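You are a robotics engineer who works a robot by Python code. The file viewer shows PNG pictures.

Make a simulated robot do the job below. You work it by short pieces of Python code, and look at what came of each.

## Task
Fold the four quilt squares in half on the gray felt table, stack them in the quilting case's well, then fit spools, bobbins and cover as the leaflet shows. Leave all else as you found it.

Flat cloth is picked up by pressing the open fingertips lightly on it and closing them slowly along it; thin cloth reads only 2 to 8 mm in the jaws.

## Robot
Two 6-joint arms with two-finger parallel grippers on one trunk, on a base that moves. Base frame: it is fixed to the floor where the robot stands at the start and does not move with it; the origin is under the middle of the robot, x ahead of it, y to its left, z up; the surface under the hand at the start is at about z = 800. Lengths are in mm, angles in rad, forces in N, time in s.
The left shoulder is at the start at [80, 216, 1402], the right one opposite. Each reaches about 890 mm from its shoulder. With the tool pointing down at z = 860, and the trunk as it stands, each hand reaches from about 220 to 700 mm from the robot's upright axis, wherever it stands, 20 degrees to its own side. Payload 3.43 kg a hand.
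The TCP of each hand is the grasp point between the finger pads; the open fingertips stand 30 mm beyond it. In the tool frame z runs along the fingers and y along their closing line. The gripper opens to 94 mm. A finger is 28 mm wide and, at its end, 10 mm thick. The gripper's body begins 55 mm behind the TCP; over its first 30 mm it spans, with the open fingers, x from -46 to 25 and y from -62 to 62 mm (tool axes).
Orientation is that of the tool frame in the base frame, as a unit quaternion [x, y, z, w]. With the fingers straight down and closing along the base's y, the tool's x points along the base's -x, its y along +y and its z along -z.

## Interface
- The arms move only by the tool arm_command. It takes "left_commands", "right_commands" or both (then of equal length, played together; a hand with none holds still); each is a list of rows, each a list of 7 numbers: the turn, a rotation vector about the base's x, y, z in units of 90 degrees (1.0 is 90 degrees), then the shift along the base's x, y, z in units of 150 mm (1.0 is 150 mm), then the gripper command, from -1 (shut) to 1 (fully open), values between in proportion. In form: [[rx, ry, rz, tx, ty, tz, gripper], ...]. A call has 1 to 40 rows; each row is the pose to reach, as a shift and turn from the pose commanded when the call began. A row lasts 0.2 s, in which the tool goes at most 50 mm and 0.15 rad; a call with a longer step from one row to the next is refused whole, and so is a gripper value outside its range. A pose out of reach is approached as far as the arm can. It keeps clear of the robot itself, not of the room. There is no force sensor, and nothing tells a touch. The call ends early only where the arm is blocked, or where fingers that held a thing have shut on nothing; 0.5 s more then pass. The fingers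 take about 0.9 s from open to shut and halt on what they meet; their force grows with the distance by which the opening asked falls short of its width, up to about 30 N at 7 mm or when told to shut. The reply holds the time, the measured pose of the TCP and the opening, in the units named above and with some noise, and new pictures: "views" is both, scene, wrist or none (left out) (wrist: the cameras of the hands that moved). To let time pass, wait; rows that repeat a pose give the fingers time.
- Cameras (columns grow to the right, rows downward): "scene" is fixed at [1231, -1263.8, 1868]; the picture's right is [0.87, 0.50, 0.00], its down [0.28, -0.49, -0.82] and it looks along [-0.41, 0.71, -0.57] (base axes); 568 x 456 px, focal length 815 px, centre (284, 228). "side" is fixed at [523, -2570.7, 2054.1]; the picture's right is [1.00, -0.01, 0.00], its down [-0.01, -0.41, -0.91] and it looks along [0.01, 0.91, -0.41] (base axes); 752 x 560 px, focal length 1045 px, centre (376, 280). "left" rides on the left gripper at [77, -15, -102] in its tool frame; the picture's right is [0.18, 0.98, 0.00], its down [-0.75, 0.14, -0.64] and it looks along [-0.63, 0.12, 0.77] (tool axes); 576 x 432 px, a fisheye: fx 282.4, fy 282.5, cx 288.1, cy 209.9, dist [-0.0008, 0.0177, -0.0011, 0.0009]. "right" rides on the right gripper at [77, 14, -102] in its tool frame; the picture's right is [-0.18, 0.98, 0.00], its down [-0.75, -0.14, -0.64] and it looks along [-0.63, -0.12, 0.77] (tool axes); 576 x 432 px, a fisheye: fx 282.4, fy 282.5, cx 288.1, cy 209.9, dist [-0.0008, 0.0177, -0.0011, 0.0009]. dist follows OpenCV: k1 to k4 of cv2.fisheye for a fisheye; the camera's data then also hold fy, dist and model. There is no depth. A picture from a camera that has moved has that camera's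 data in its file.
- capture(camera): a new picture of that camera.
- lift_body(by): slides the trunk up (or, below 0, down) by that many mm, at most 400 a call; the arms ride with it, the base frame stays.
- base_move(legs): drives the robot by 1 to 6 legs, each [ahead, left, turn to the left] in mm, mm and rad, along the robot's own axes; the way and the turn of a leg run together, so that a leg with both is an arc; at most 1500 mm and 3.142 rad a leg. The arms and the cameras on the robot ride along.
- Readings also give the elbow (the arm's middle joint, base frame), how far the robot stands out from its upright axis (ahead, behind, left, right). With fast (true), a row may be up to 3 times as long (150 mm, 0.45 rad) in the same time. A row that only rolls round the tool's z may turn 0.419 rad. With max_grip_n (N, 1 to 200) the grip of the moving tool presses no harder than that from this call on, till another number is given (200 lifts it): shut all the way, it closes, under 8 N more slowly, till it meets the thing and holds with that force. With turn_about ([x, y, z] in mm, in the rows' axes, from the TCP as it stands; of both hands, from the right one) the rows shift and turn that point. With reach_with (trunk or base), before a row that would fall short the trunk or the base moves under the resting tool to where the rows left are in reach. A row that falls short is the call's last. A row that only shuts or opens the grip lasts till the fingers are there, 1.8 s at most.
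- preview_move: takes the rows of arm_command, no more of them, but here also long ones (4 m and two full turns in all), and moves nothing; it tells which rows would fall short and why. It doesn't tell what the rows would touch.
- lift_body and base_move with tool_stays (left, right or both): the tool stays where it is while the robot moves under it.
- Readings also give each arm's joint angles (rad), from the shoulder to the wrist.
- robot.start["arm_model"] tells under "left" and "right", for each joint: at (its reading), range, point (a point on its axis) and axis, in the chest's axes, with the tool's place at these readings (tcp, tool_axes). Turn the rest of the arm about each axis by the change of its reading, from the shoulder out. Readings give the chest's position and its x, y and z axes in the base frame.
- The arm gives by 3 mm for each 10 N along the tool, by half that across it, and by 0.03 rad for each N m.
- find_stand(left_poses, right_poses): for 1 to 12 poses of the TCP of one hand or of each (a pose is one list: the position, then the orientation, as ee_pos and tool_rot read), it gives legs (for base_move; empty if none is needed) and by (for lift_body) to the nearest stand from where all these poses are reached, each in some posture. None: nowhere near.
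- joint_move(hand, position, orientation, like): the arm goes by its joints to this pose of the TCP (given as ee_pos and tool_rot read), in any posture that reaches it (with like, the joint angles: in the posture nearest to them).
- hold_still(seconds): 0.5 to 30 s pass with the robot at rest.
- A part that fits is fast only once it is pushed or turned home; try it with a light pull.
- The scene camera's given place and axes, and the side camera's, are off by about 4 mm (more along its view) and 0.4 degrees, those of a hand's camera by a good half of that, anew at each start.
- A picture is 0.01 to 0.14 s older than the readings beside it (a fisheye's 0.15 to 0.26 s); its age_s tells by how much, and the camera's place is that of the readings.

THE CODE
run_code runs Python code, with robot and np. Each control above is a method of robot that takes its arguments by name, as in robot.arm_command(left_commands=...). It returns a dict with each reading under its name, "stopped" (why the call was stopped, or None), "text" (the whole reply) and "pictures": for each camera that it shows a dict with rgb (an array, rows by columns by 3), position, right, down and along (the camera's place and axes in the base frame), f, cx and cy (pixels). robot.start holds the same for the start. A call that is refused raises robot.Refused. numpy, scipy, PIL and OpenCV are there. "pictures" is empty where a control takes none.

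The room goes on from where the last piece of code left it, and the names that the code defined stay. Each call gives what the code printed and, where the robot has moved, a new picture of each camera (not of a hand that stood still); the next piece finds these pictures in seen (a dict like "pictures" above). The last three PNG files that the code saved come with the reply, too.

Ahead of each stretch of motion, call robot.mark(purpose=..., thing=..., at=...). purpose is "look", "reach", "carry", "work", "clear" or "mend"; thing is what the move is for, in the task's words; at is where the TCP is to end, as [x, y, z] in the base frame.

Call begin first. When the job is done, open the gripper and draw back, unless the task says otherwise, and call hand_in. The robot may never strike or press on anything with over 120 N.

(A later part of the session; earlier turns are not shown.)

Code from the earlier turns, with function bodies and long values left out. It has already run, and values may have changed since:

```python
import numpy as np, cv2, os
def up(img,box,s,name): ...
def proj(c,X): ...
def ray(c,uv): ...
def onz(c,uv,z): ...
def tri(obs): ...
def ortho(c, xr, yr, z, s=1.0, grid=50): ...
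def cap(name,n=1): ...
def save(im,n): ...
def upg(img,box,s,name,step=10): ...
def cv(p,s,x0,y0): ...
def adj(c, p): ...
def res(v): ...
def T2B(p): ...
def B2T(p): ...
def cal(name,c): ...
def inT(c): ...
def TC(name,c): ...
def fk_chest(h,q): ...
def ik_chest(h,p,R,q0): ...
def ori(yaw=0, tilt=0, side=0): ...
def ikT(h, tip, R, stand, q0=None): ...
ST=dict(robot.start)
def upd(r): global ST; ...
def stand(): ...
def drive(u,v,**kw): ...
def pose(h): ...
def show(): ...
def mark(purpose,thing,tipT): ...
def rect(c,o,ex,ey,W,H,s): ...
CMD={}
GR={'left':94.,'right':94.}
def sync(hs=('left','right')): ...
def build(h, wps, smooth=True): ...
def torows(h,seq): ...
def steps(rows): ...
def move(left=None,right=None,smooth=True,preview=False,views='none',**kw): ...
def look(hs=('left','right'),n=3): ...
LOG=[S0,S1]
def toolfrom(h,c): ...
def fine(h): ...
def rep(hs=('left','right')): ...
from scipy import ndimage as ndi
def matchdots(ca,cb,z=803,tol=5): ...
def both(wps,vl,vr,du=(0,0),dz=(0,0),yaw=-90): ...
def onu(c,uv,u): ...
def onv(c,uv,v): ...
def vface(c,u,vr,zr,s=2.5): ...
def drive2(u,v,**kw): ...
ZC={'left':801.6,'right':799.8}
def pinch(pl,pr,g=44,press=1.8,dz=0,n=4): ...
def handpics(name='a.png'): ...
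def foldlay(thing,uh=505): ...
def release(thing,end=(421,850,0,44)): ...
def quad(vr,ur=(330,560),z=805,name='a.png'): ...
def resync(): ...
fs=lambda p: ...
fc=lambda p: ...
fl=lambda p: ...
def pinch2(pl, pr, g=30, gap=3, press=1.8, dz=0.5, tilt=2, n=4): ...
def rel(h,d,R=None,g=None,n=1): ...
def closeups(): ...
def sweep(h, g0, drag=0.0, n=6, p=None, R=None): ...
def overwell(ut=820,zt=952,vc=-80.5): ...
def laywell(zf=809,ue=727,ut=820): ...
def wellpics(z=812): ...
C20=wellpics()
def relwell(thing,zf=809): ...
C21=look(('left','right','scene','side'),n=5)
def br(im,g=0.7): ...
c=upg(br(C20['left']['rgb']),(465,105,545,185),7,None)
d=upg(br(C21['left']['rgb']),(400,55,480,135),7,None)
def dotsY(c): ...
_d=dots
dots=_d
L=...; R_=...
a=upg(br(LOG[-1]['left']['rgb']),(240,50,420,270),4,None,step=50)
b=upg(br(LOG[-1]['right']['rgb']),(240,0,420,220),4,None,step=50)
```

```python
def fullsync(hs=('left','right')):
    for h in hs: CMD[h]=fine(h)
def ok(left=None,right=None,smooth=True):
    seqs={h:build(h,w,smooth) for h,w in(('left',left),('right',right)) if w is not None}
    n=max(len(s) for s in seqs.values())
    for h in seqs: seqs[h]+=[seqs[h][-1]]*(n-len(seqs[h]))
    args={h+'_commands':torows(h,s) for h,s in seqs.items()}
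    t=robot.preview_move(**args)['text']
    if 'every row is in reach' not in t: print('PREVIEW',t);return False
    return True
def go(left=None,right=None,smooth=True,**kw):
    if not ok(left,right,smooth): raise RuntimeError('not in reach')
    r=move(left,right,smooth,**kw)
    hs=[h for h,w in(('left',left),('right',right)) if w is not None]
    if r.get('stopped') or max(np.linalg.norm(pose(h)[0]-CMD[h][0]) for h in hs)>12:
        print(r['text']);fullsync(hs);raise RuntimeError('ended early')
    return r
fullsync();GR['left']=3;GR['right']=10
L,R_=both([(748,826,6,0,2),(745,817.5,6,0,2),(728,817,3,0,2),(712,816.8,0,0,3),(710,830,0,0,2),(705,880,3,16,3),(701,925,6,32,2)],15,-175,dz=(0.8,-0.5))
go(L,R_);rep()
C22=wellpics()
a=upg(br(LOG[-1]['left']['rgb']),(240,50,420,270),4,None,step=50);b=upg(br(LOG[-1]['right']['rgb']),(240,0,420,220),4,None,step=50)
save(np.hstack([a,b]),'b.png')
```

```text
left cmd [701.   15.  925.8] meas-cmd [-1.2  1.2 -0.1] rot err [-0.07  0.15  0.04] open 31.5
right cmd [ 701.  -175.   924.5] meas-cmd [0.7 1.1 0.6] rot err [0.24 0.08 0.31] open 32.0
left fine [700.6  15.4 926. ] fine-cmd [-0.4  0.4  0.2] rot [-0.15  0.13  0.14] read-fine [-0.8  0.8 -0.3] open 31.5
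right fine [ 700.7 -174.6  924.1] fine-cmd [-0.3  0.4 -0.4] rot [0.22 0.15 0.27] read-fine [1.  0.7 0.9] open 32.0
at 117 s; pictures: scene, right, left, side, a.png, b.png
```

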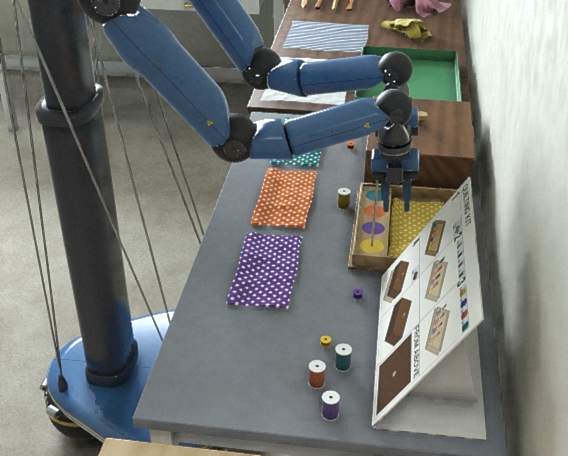

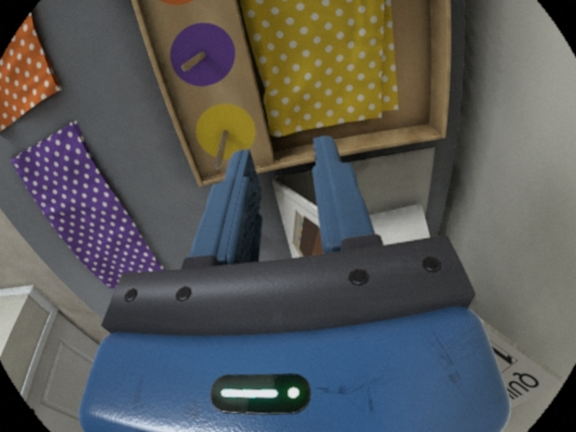

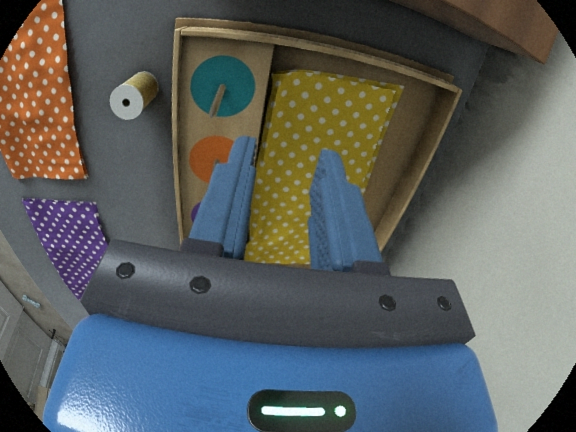

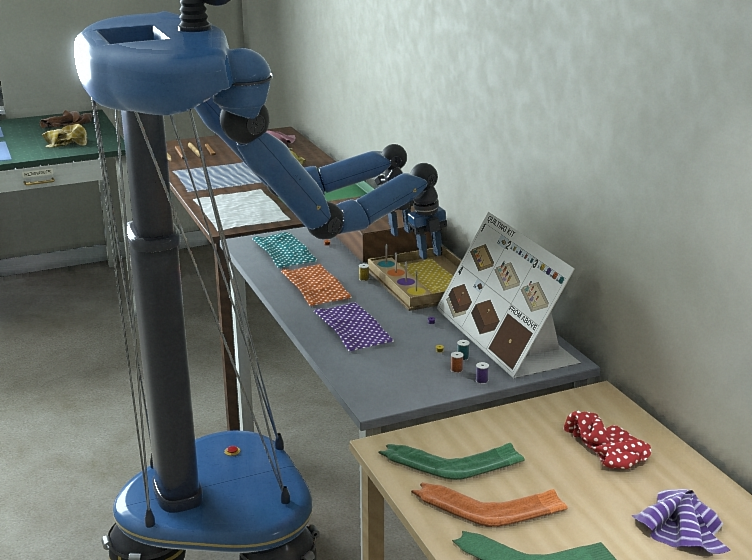

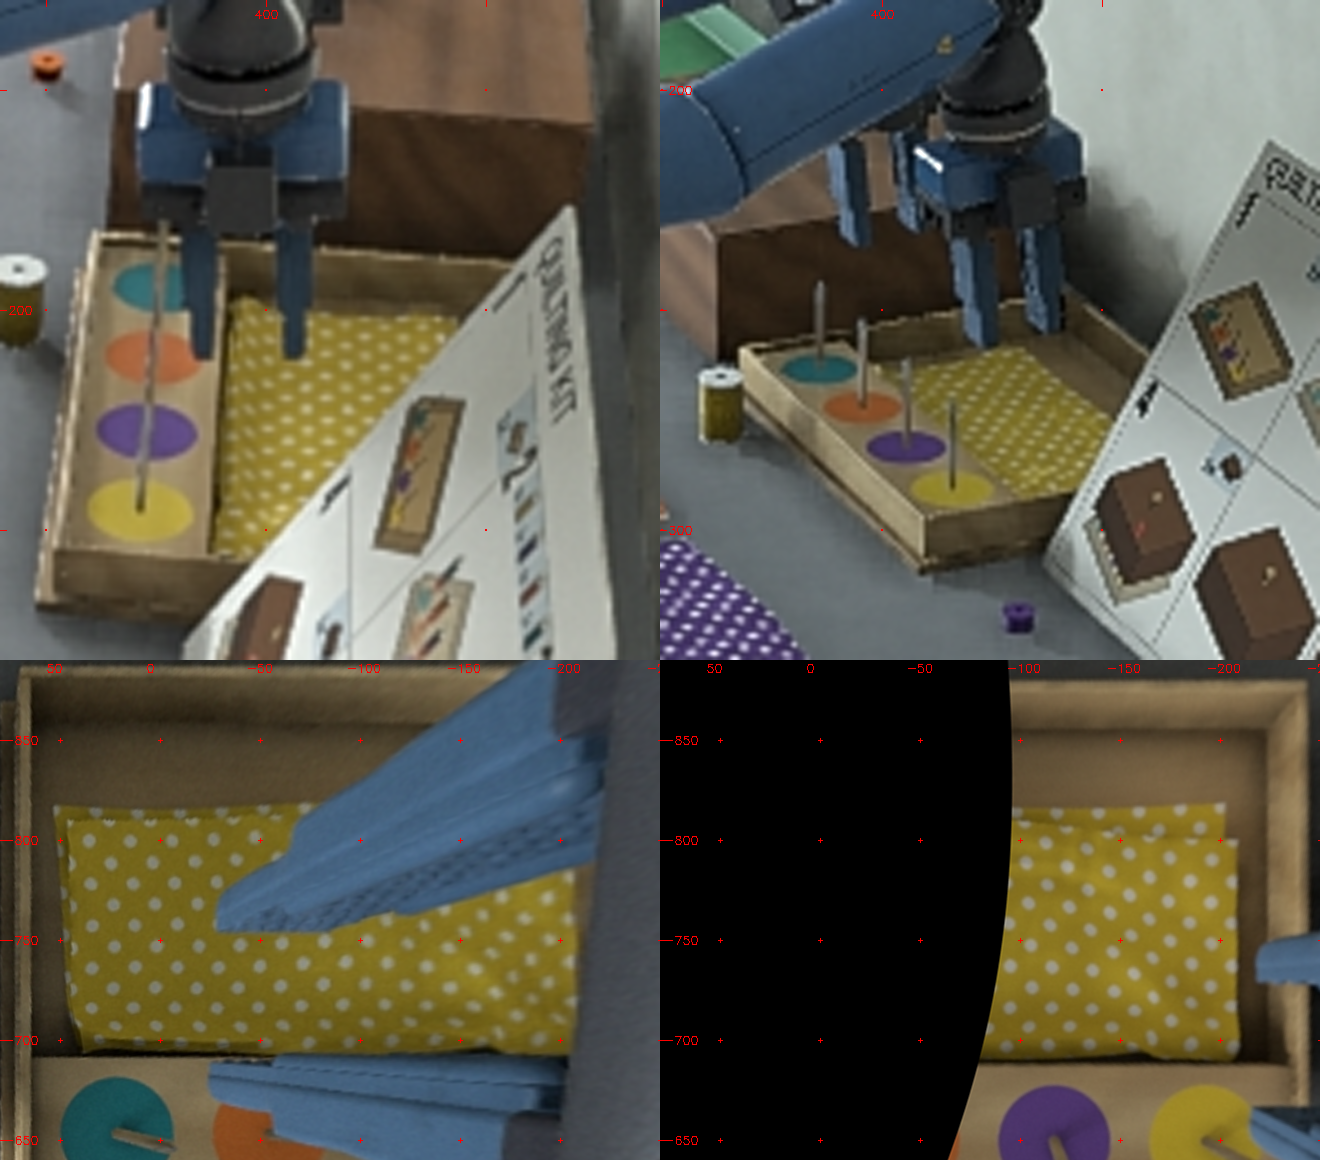

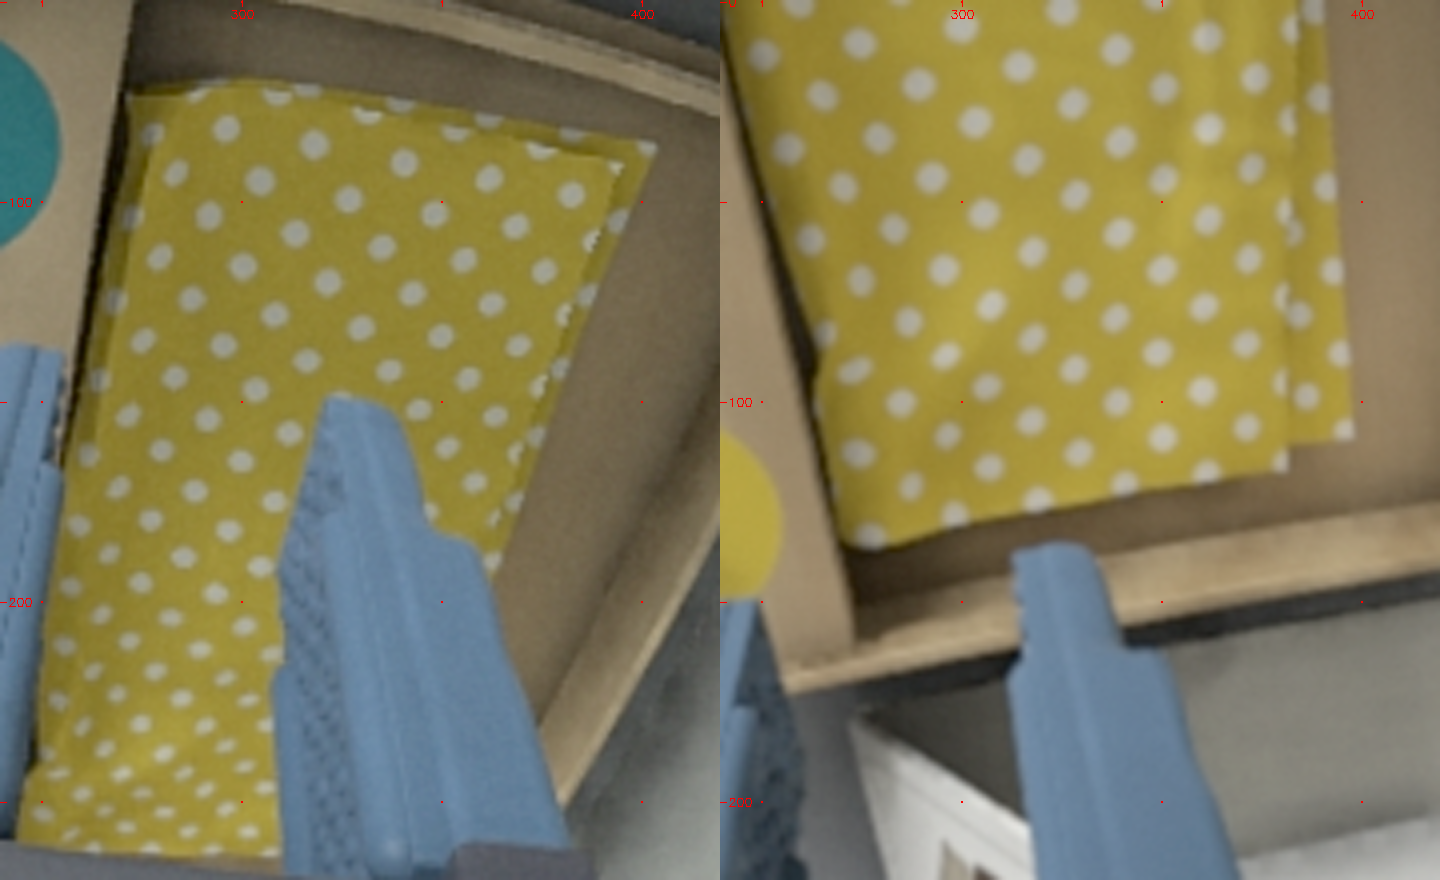

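```python
mark('mend','folded yellow quilt square',(772,14,810))
W={}
for h,v,d in(('left',14,7),('right',-172,15)):
    z=ZC[h]+8+1.3-1.2;R=ori(-90,12)
    W[h]=[((752,v,870),ori(-90,10),6,3),((764,v,z+8),R,0,3),((764.5,v,z),R,0,2),((765+d,v,z),R,0,4)]
go(W['left'],W['right']);rep()
C23=wellpics()
a=upg(br(LOG[-1]['left']['rgb']),(200,70,400,220),3.6,None,step=50);b=upg(br(LOG[-1]['right']['rgb']),(200,70,400,220),3.6,None,step=50)
save(np.hstack([a,b]),'b.png')
```

```text
left cmd [772.   14.  809.7] meas-cmd [-1.3  0.7  1.9] rot err [-0.16  0.13  0.03] open 0.0
right cmd [ 780.  -172.   807.9] meas-cmd [0.3 1.4 2.7] rot err [ 0.05 -0.01  0.15] open 0.0
left fine [771.4  13.9 811.8] fine-cmd [-0.6 -0.1  2.1] rot [-0.13  0.14  0.22] read-fine [-0.7  0.8 -0.2] open 0.0
right fine [ 779.5 -171.2  809.8] fine-cmd [-0.5  0.8  1.9] rot [0.1  0.01 0.23] read-fine [0.8 0.6 0.8] open 0.0
at 120 s; pictures: scene, right, left, side, a.png, b.png
```

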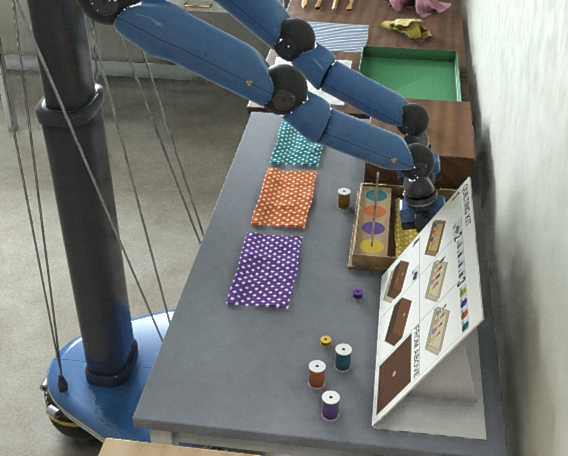

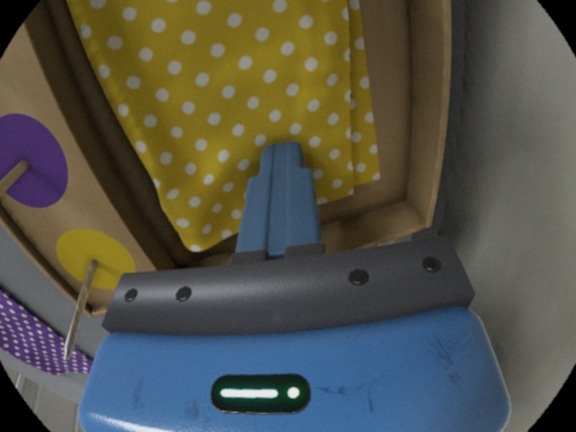

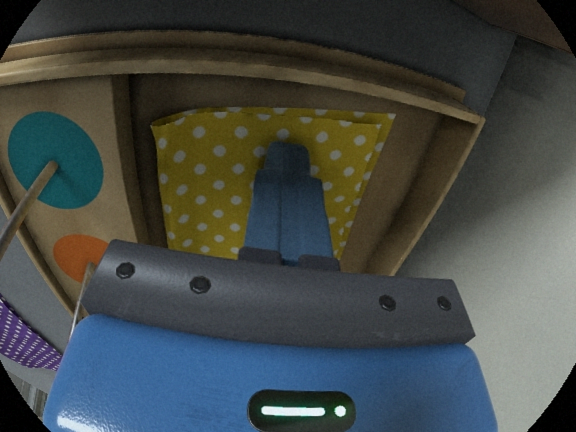

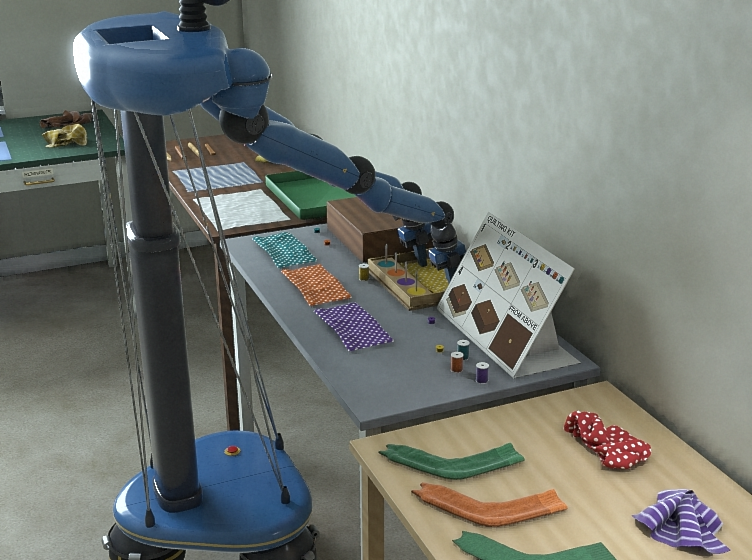

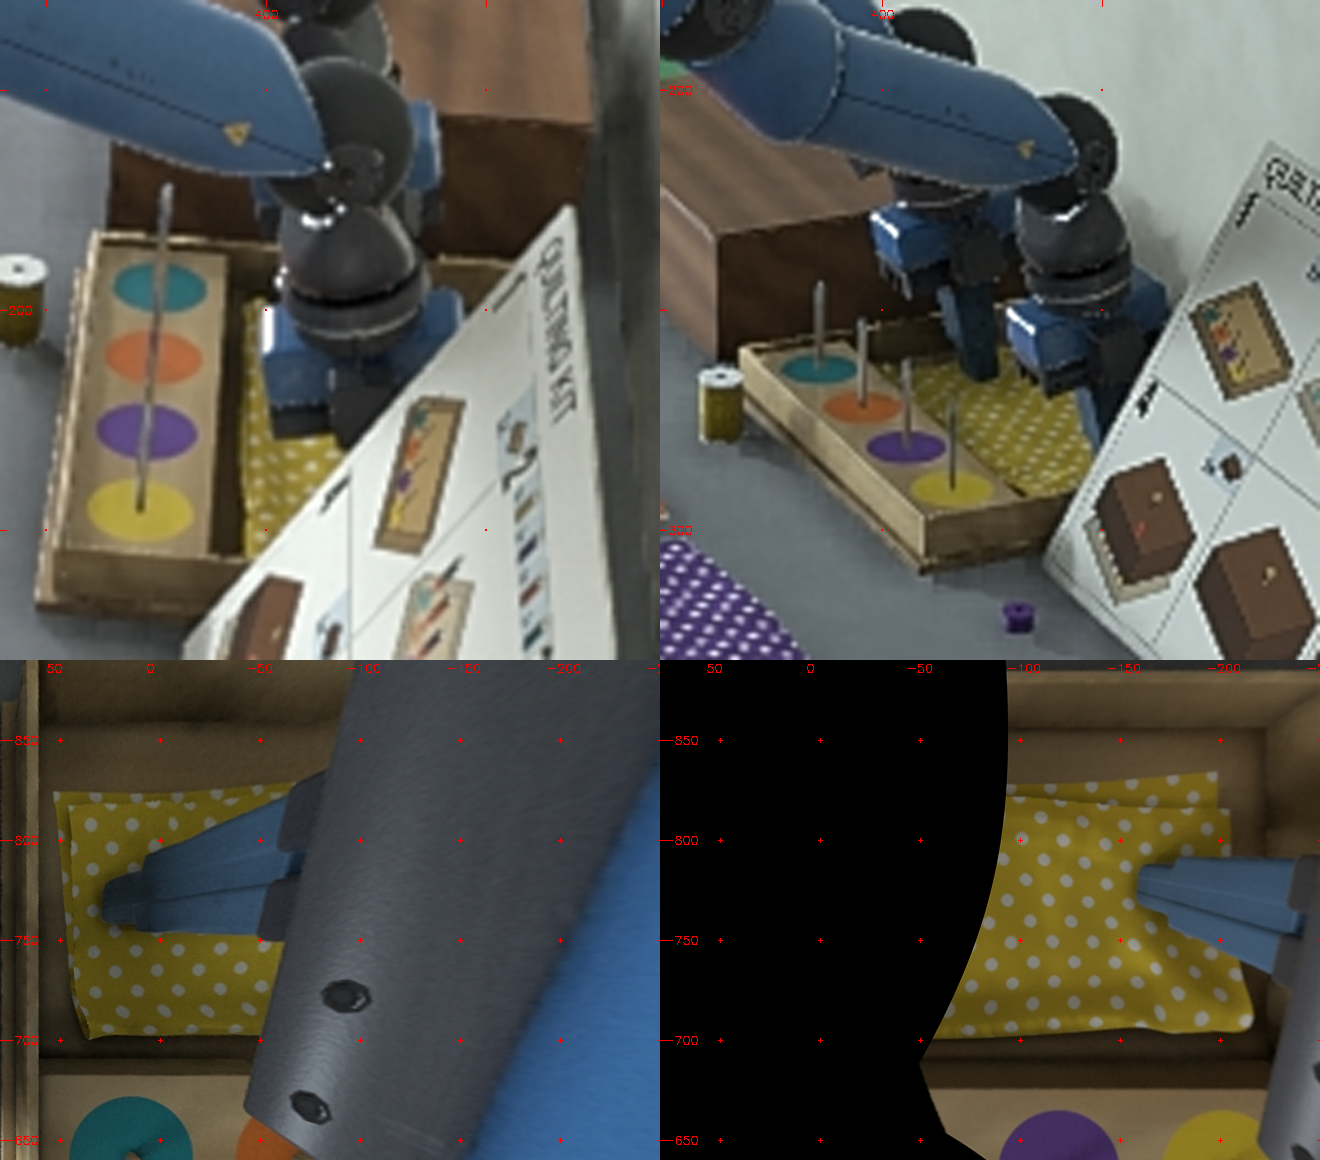

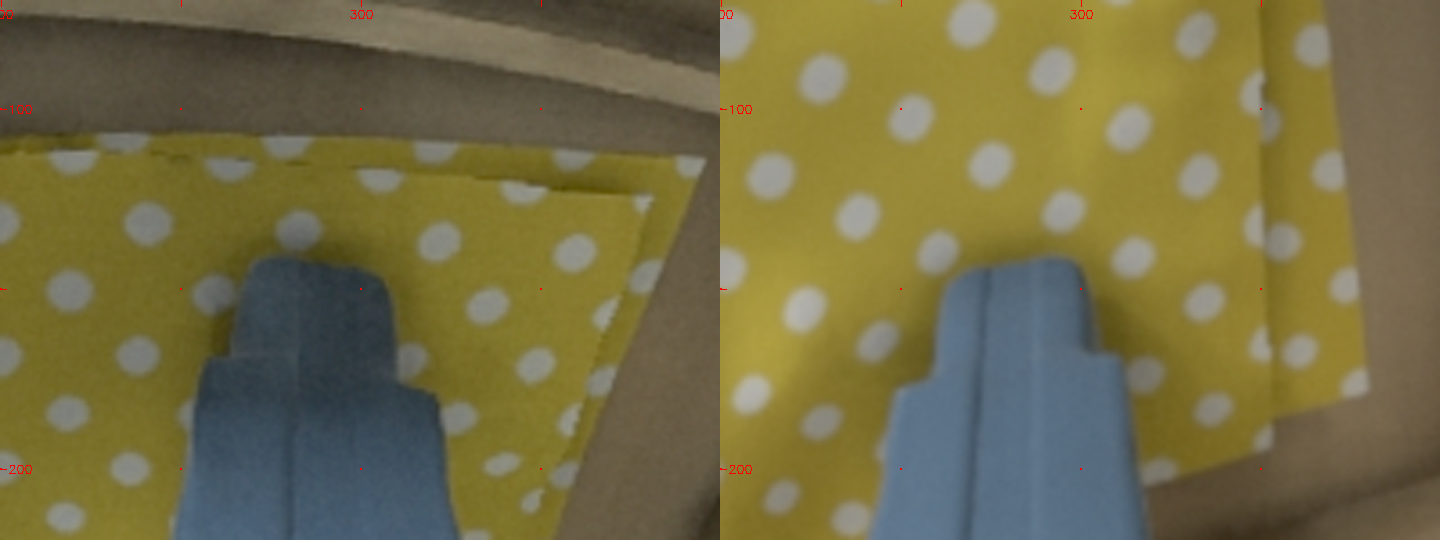

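```python
def hover_path(vc,uh=376,g=26):
    vl,vr=CMD['left'][0][1],CMD['right'][0][1];u,z=CMD['left'][0][0],CMD['left'][0][2];v0=(vl+vr)/2
    pts=[(u-3,z+22,10,0,0,2),(u-35,915,8,10,0,3),(640,932,6,g,0.02,3),(520,915,3,g,0.4,4),(uh+25,870,2,g,0.92,4),(uh,846,2,g,1,3)]
    L=[((a,v0+f*(vc-v0)+95,b+.8),ori(-90,t),gg,n) for a,b,t,gg,f,n in pts]
    R=[((a,v0+f*(vc-v0)-95,b-.5),ori(-90,t),gg,n) for a,b,t,gg,f,n in pts]
    return L,R
L,R_=hover_path(-261)
print(ok(L,R_), ok(L+[((400,-166,800),ori(-90,2),0,3),((430,-166,900),ori(-90,10),0,3)],R_+[((400,-356,800),ori(-90,2),0,3),((430,-356,900),ori(-90,10),0,3)]))
s=stand()[0]
for h,v in(('left',-166),('right',-356)):
    q,e,pts=ikT(h,(376,v,802),ori(-90,2),s,ST[h+'_joint angles']);print(h,q,e,pts[3],pts[5])
```

```text
True True
left [-0.99  0.05  0.    1.62 -0.03 -1.65 -0.58] 2.566641372070007e-13 [ 192.16  101.09 1042.24] [ 367.79 -166.11 1036.86]
right [ 0.34  0.69  0.    0.03  0.02 -1.4   1.22] 199.154036837197 [ 407.19 -371.47 1147.35] [ 580.46 -432.79  885.69]
at 120 s; pictures: scene, side
```

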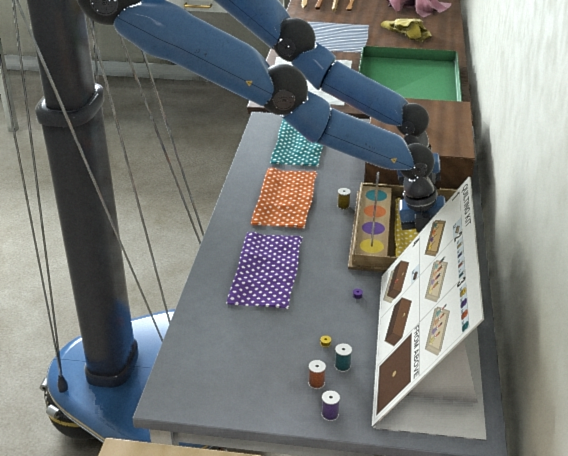

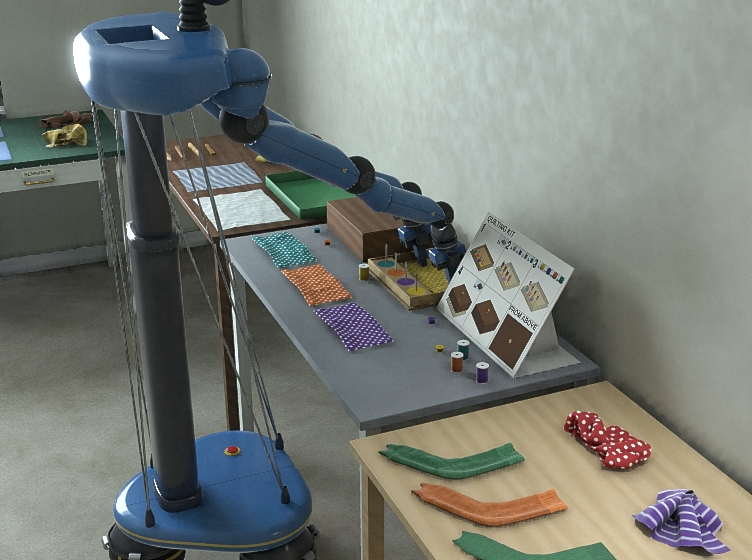

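```python
mark('reach','folded purple quilt square',(380,-166,802))
go(L,R_);rep()
C24=look(('left','right','scene'))
save(np.hstack([ortho(C24[k],(330,530),(-410,-110),807,2.3,grid=20) for k in('left','right')]),'a.png')
save(ortho(C24['scene'],(640,890),(-250,80),813,2),'b.png')
```

```text
left cmd [ 376.  -166.   846.8] meas-cmd [-1.6  1.1  0.6] rot err [-0.02 -0.23  0.11] open 26.0
right cmd [ 376.  -356.   845.5] meas-cmd [0.4 1.  0.2] rot err [ 0.07 -0.16  0.43] open 26.0
left fine [ 375.2 -165.8  847.6] fine-cmd [-0.8  0.2  0.8] rot [-0.01 -0.15  0.32] read-fine [-0.8  0.8 -0.2] open 26.0
right fine [ 375.6 -355.7  844.8] fine-cmd [-0.4  0.3 -0.7] rot [ 0.08 -0.2   0.35] read-fine [0.8 0.7 0.9] open 26.0
at 124 s; pictures: scene, right, left, side, a.png, b.png
```

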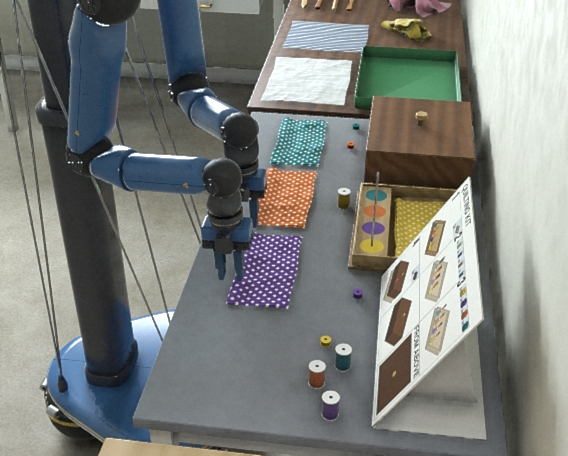

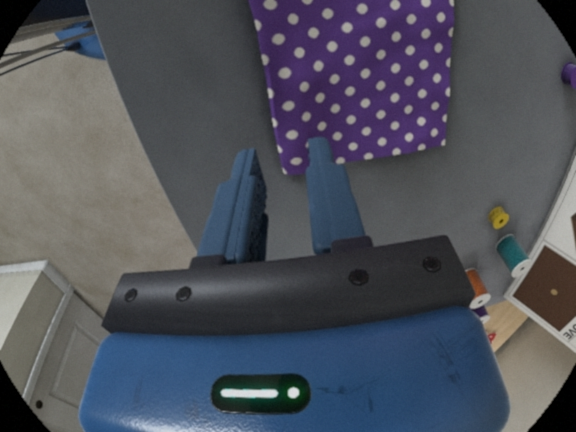

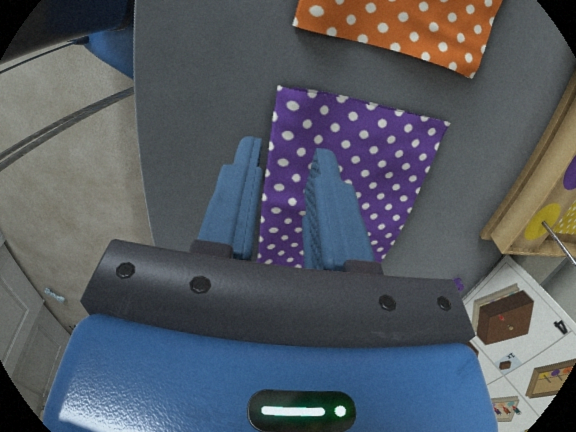

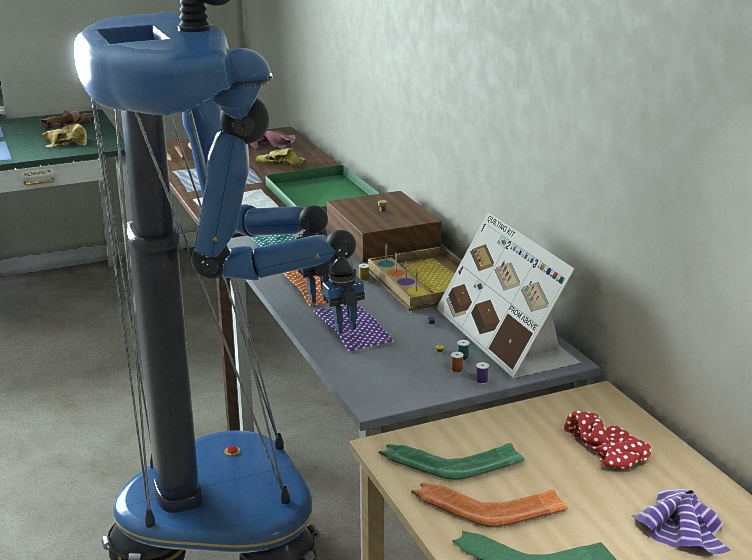

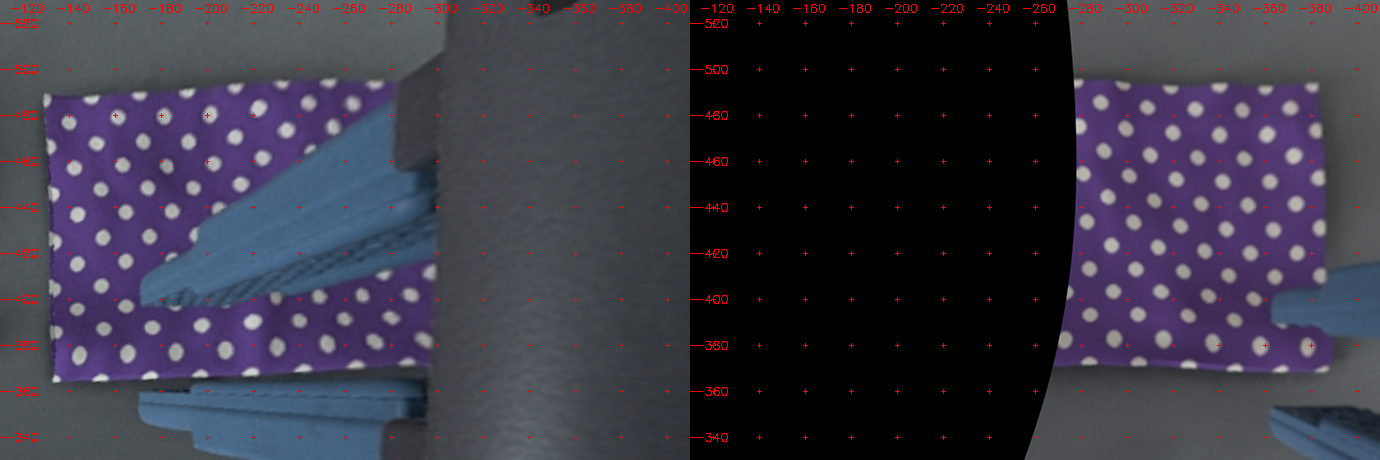

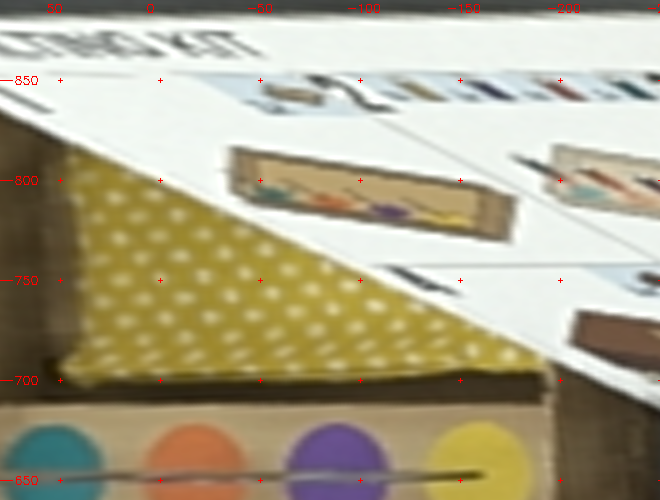

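```python
def grabcrease(pl,pr,d=17,g=26,drag=(-9,-9),press=0.8,tilt=2):
    yaw=-90-np.degrees(np.arctan2(pl[0]-pr[0],pl[1]-pr[1]));R=ori(yaw,tilt);W={}
    for h,p,dr in(('left',pl,drag[0]),('right',pr,drag[1])):
        z=ZC[h];u=p[0]+d-g/2;P=np.array([u,p[1],z-press])
        W[h]=[(P+[0,0,24],R,g,2),(P+[0,0,9],R,g,2),(P,R,g,2),(P-[0,0,0.05],R,g,1)]+sweep(h,g,dr,n=6,p=P,R=R)
        q=np.array(W[h][-1][0]);W[h]+=[(q+[0,0,0.5],None,0,1),(q+[0,0,4],None,0,2)]
    go(W['left'],W['right'],smooth=False);rep()
grabcrease((365.5,-164),(368.5,-354))
C25=closeups()
save(np.hstack([ortho(C25[k],(330,530),(-410,-110),805,2.3,grid=20) for k in('left','right')]),'b.png')
```

```text
PREVIEW left hand would fall short: row 1, 2, 3, 4, 5, 6, 7, 8, 9 (row 1: the arm would meet the robot's body; short by 12.0 mm and 0.0 rad; another posture of the arm reaches the last pose; with reach_with the robot looks for a place from which the rows are in reach)
Traceback (most recent call last):
  File "code50", line 9, in <module>
    grabcrease((365.5,-164),(368.5,-354))
    ~~~~~~~~~~^^^^^^^^^^^^^^^^^^^^^^^^^^^
  File "code50", line 8, in grabcrease
    go(W['left'],W['right'],smooth=False);rep()
    ~~^^^^^^^^^^^^^^^^^^^^^^^^^^^^^^^^^^^
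  File "code46", line 13, in go
    if not ok(left,right,smooth): raise RuntimeError('not in reach')
                                  ^^^^^^^^^^^^^^^^^^^^^^^^^^^^^^^^^^
RuntimeError: not in reach
at 124 s; pictures: scene, side
```

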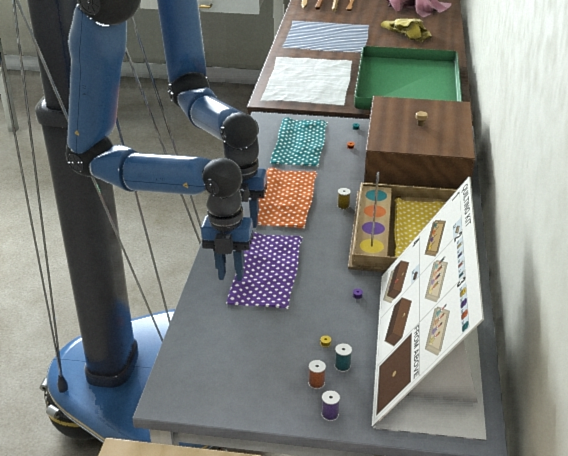

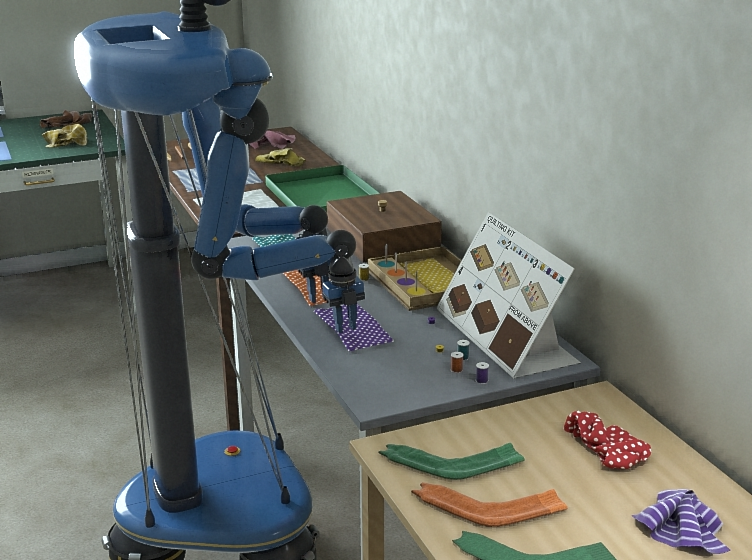

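```python
def crease_rows(pl,pr,d=17,g=26,drag=(-9,-9),press=0.8,tilt=(2,2)):
    yaw=-90-np.degrees(np.arctan2(pl[0]-pr[0],pl[1]-pr[1]));W={}
    for h,p,dr,t in(('left',pl,drag[0],tilt[0]),('right',pr,drag[1],tilt[1])):
        R=ori(yaw,t);z=ZC[h];u=p[0]+d-g/2;P=np.array([u,p[1],z-press])
        W[h]=[(P+[0,0,24],R,g,2),(P+[0,0,9],R,g,2),(P,R,g,2),(P-[0,0,0.05],R,g,1)]+sweep(h,g,dr,n=6,p=P,R=R)
        q=np.array(W[h][-1][0]);W[h]+=[(q+[0,0,0.5],None,0,1),(q+[0,0,4],None,0,2)]
    return W['left'],W['right']
for vl,g,t in[(-160,24,2),(-158,23,1.5),(-160,23,1),(-160,23,0)]:
    print(vl,g,t,ok(*crease_rows((365.5,vl),(368.5,-354),d=18,g=g,tilt=(t,2)),smooth=False))
```

```text
PREVIEW left hand would fall short: row 1, 2, 3, 4, 5, 6, 7, 8 (row 1: the arm would meet the robot's body; short by 6.0 mm and 0.0 rad; another posture of the arm reaches the last pose; with reach_with the robot looks for a place from which the rows are in reach)
-160 24 2 False
-158 23 1.5 True
-160 23 1 True
-160 23 0 True
at 124 s; pictures: scene, side
```

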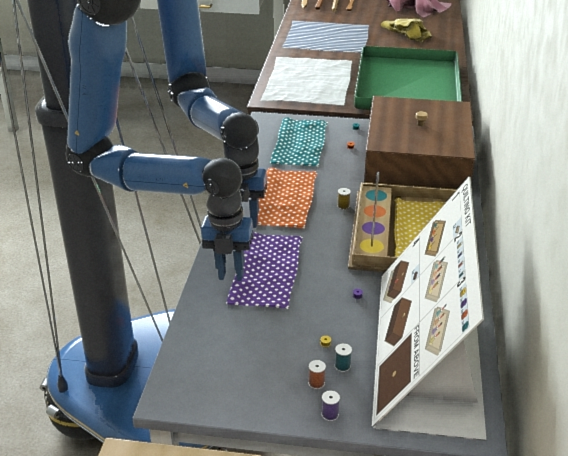

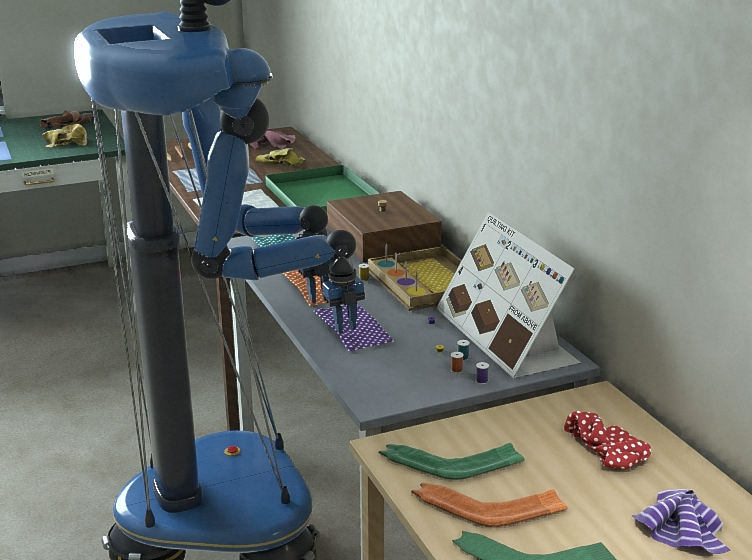

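```python
L,R_=crease_rows((365.5,-160),(368.5,-357),d=18,g=23,tilt=(0.7,2))
go(L,R_,smooth=False);rep()
C25=closeups()
save(np.hstack([ortho(C25[k],(330,530),(-410,-110),805,2.3,grid=20) for k in('left','right')]),'b.png')
```

```text
left cmd [ 391.5 -160.   804.7] meas-cmd [-1.2  0.9  1. ] rot err [ 0.26 -0.09  0.13] open 0.0
right cmd [ 394.5 -357.   802.9] meas-cmd [1.  1.1 0.5] rot err [-0.07 -0.13 -0.03] open 0.0
left fine [ 391.2 -159.9  806. ] fine-cmd [-0.3  0.1  1.3] rot [ 0.19 -0.07  0.3 ] read-fine [-0.9  0.7 -0.3] open 0.0
right fine [ 394.7 -356.7  802.6] fine-cmd [ 0.2  0.3 -0.3] rot [-0.12 -0.13  0.  ] read-fine [0.8 0.8 0.8] open 0.0
at 128 s; pictures: scene, right, left, side, a.png, b.png
```

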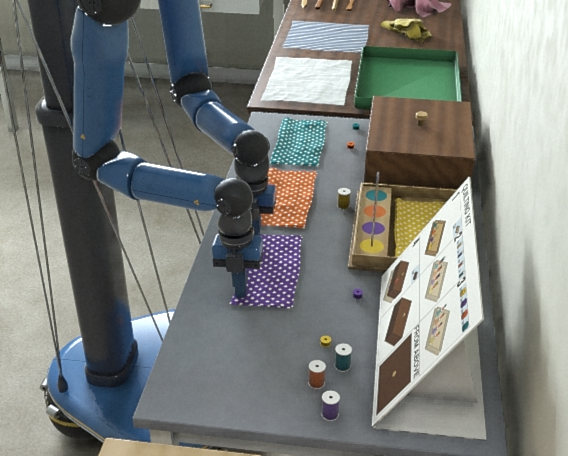

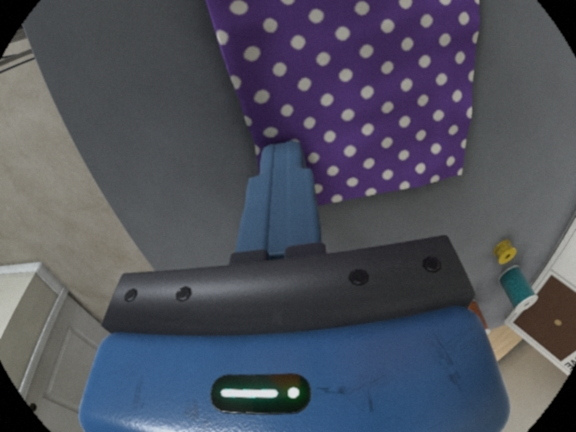

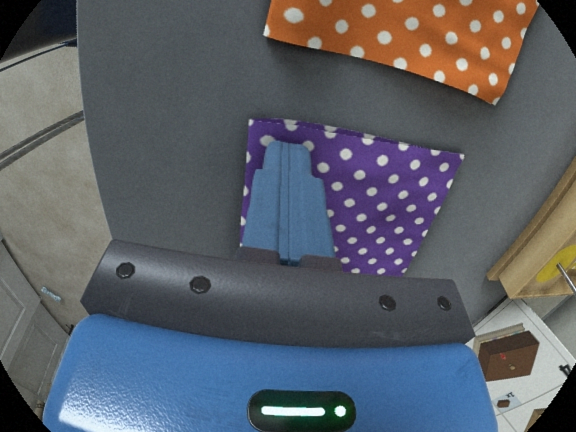

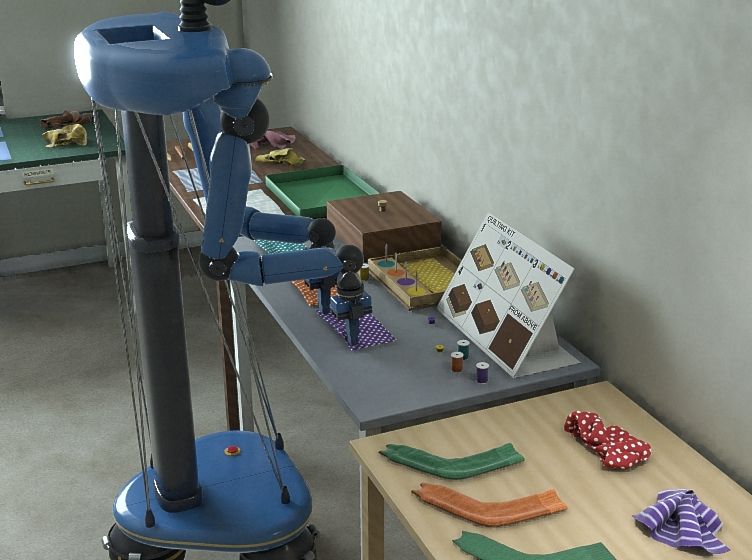

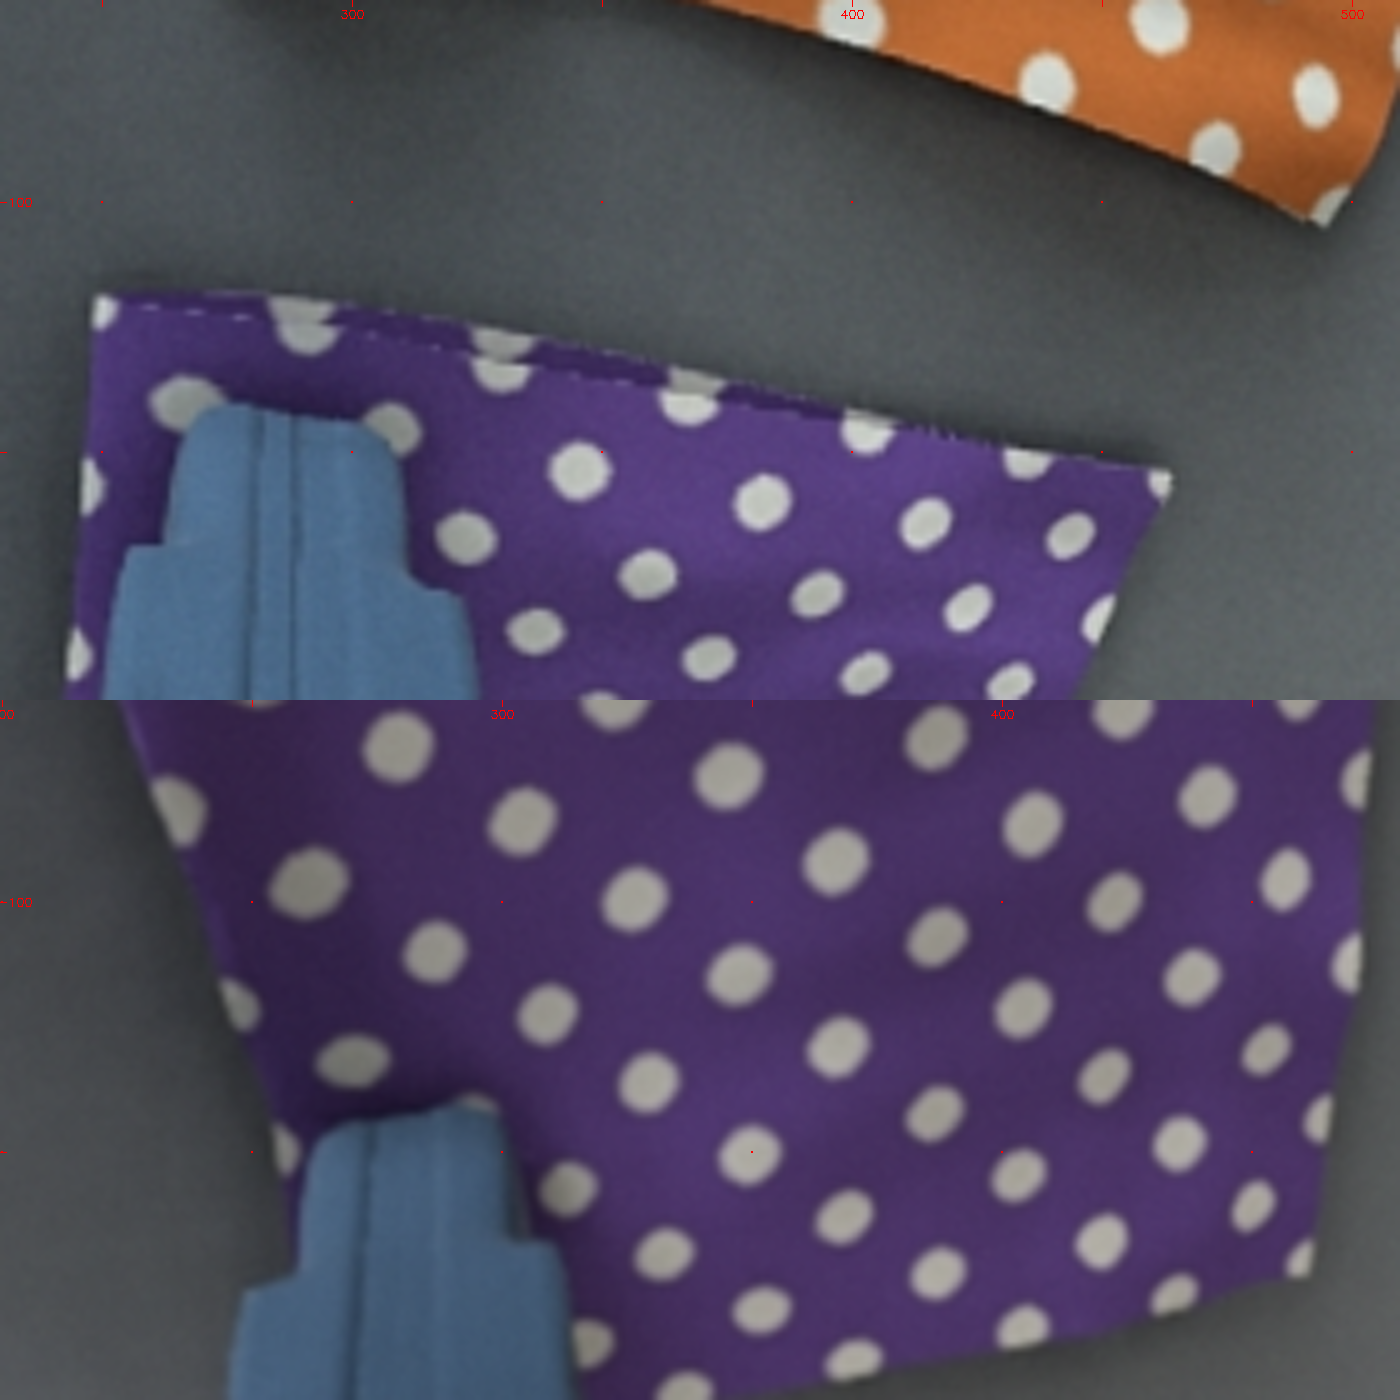

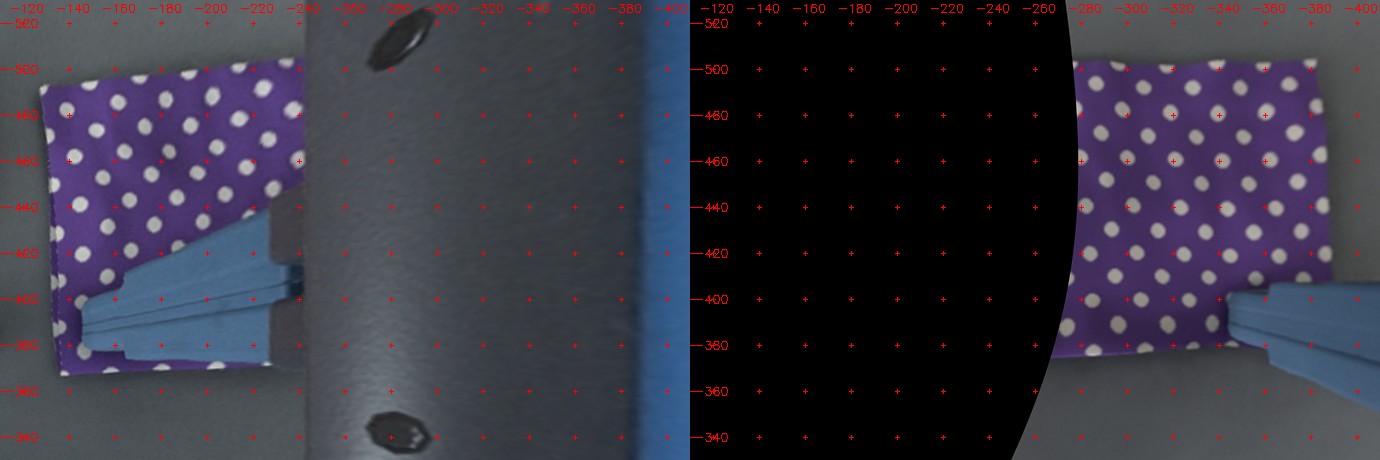

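```python
mark('mend','folded purple quilt square',(394,-160,802))
def crease_rows2(pl,pr,d=28,g=34,drag=(0,0),press=2.2,tilt=(3,3),first=None):
    yaw=-90-np.degrees(np.arctan2(pl[0]-pr[0],pl[1]-pr[1]));W={}
    for h,p,dr,t in(('left',pl,drag[0],tilt[0]),('right',pr,drag[1],tilt[1])):
        R=ori(yaw,t);z=ZC[h];u=p[0]+d-g/2;P=np.array([u,p[1],z-press])
        if first: W[h]=[(CMD[h][0]+[-3,0,9],R,8,1),(P+[0,0,16],R,g,2),(P+[0,0,12],R,g,2)]
        else: W[h]=[(P+[0,0,26],R,g,2),(P+[0,0,11],R,g,2)]
        W[h]+=[(P,R,g,2),(P-[0,0,0.05],R,g,1)]+sweep(h,g,dr,n=6,p=P,R=R)
        q=np.array(W[h][-1][0]);W[h]+=[(q+[0,0,1.2],None,0,2),(q+[0,0,press+4],None,0,3)]
    return W['left'],W['right']
L,R_=crease_rows2((368,-160),(379,-356),tilt=(2.5,3),drag=(2,2),first=True)
go(L,R_,smooth=False);rep()
C26=closeups()
save(np.hstack([ortho(C26[k],(330,530),(-410,-110),805,2.3,grid=20) for k in('left','right')]),'b.png')
```

```text
left cmd [ 393.  -160.   805.5] meas-cmd [-1.8  1.3  1.2] rot err [-0.17 -0.02  0.11] open 1.8
right cmd [ 404.  -356.   803.7] meas-cmd [0.7 0.8 0.8] rot err [ 0.07 -0.05 -0.05] open 2.0
left fine [ 392.  -159.4  807. ] fine-cmd [-1.   0.6  1.5] rot [-0.18  0.01  0.26] read-fine [-0.8  0.7 -0.3] open 1.8
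right fine [ 404.  -355.9  803.7] fine-cmd [-0.   0.1  0.1] rot [ 0.02 -0.15 -0.07] read-fine [0.7 0.7 0.7] open 2.0
at 133 s; pictures: scene, right, side, a.png, b.png
```

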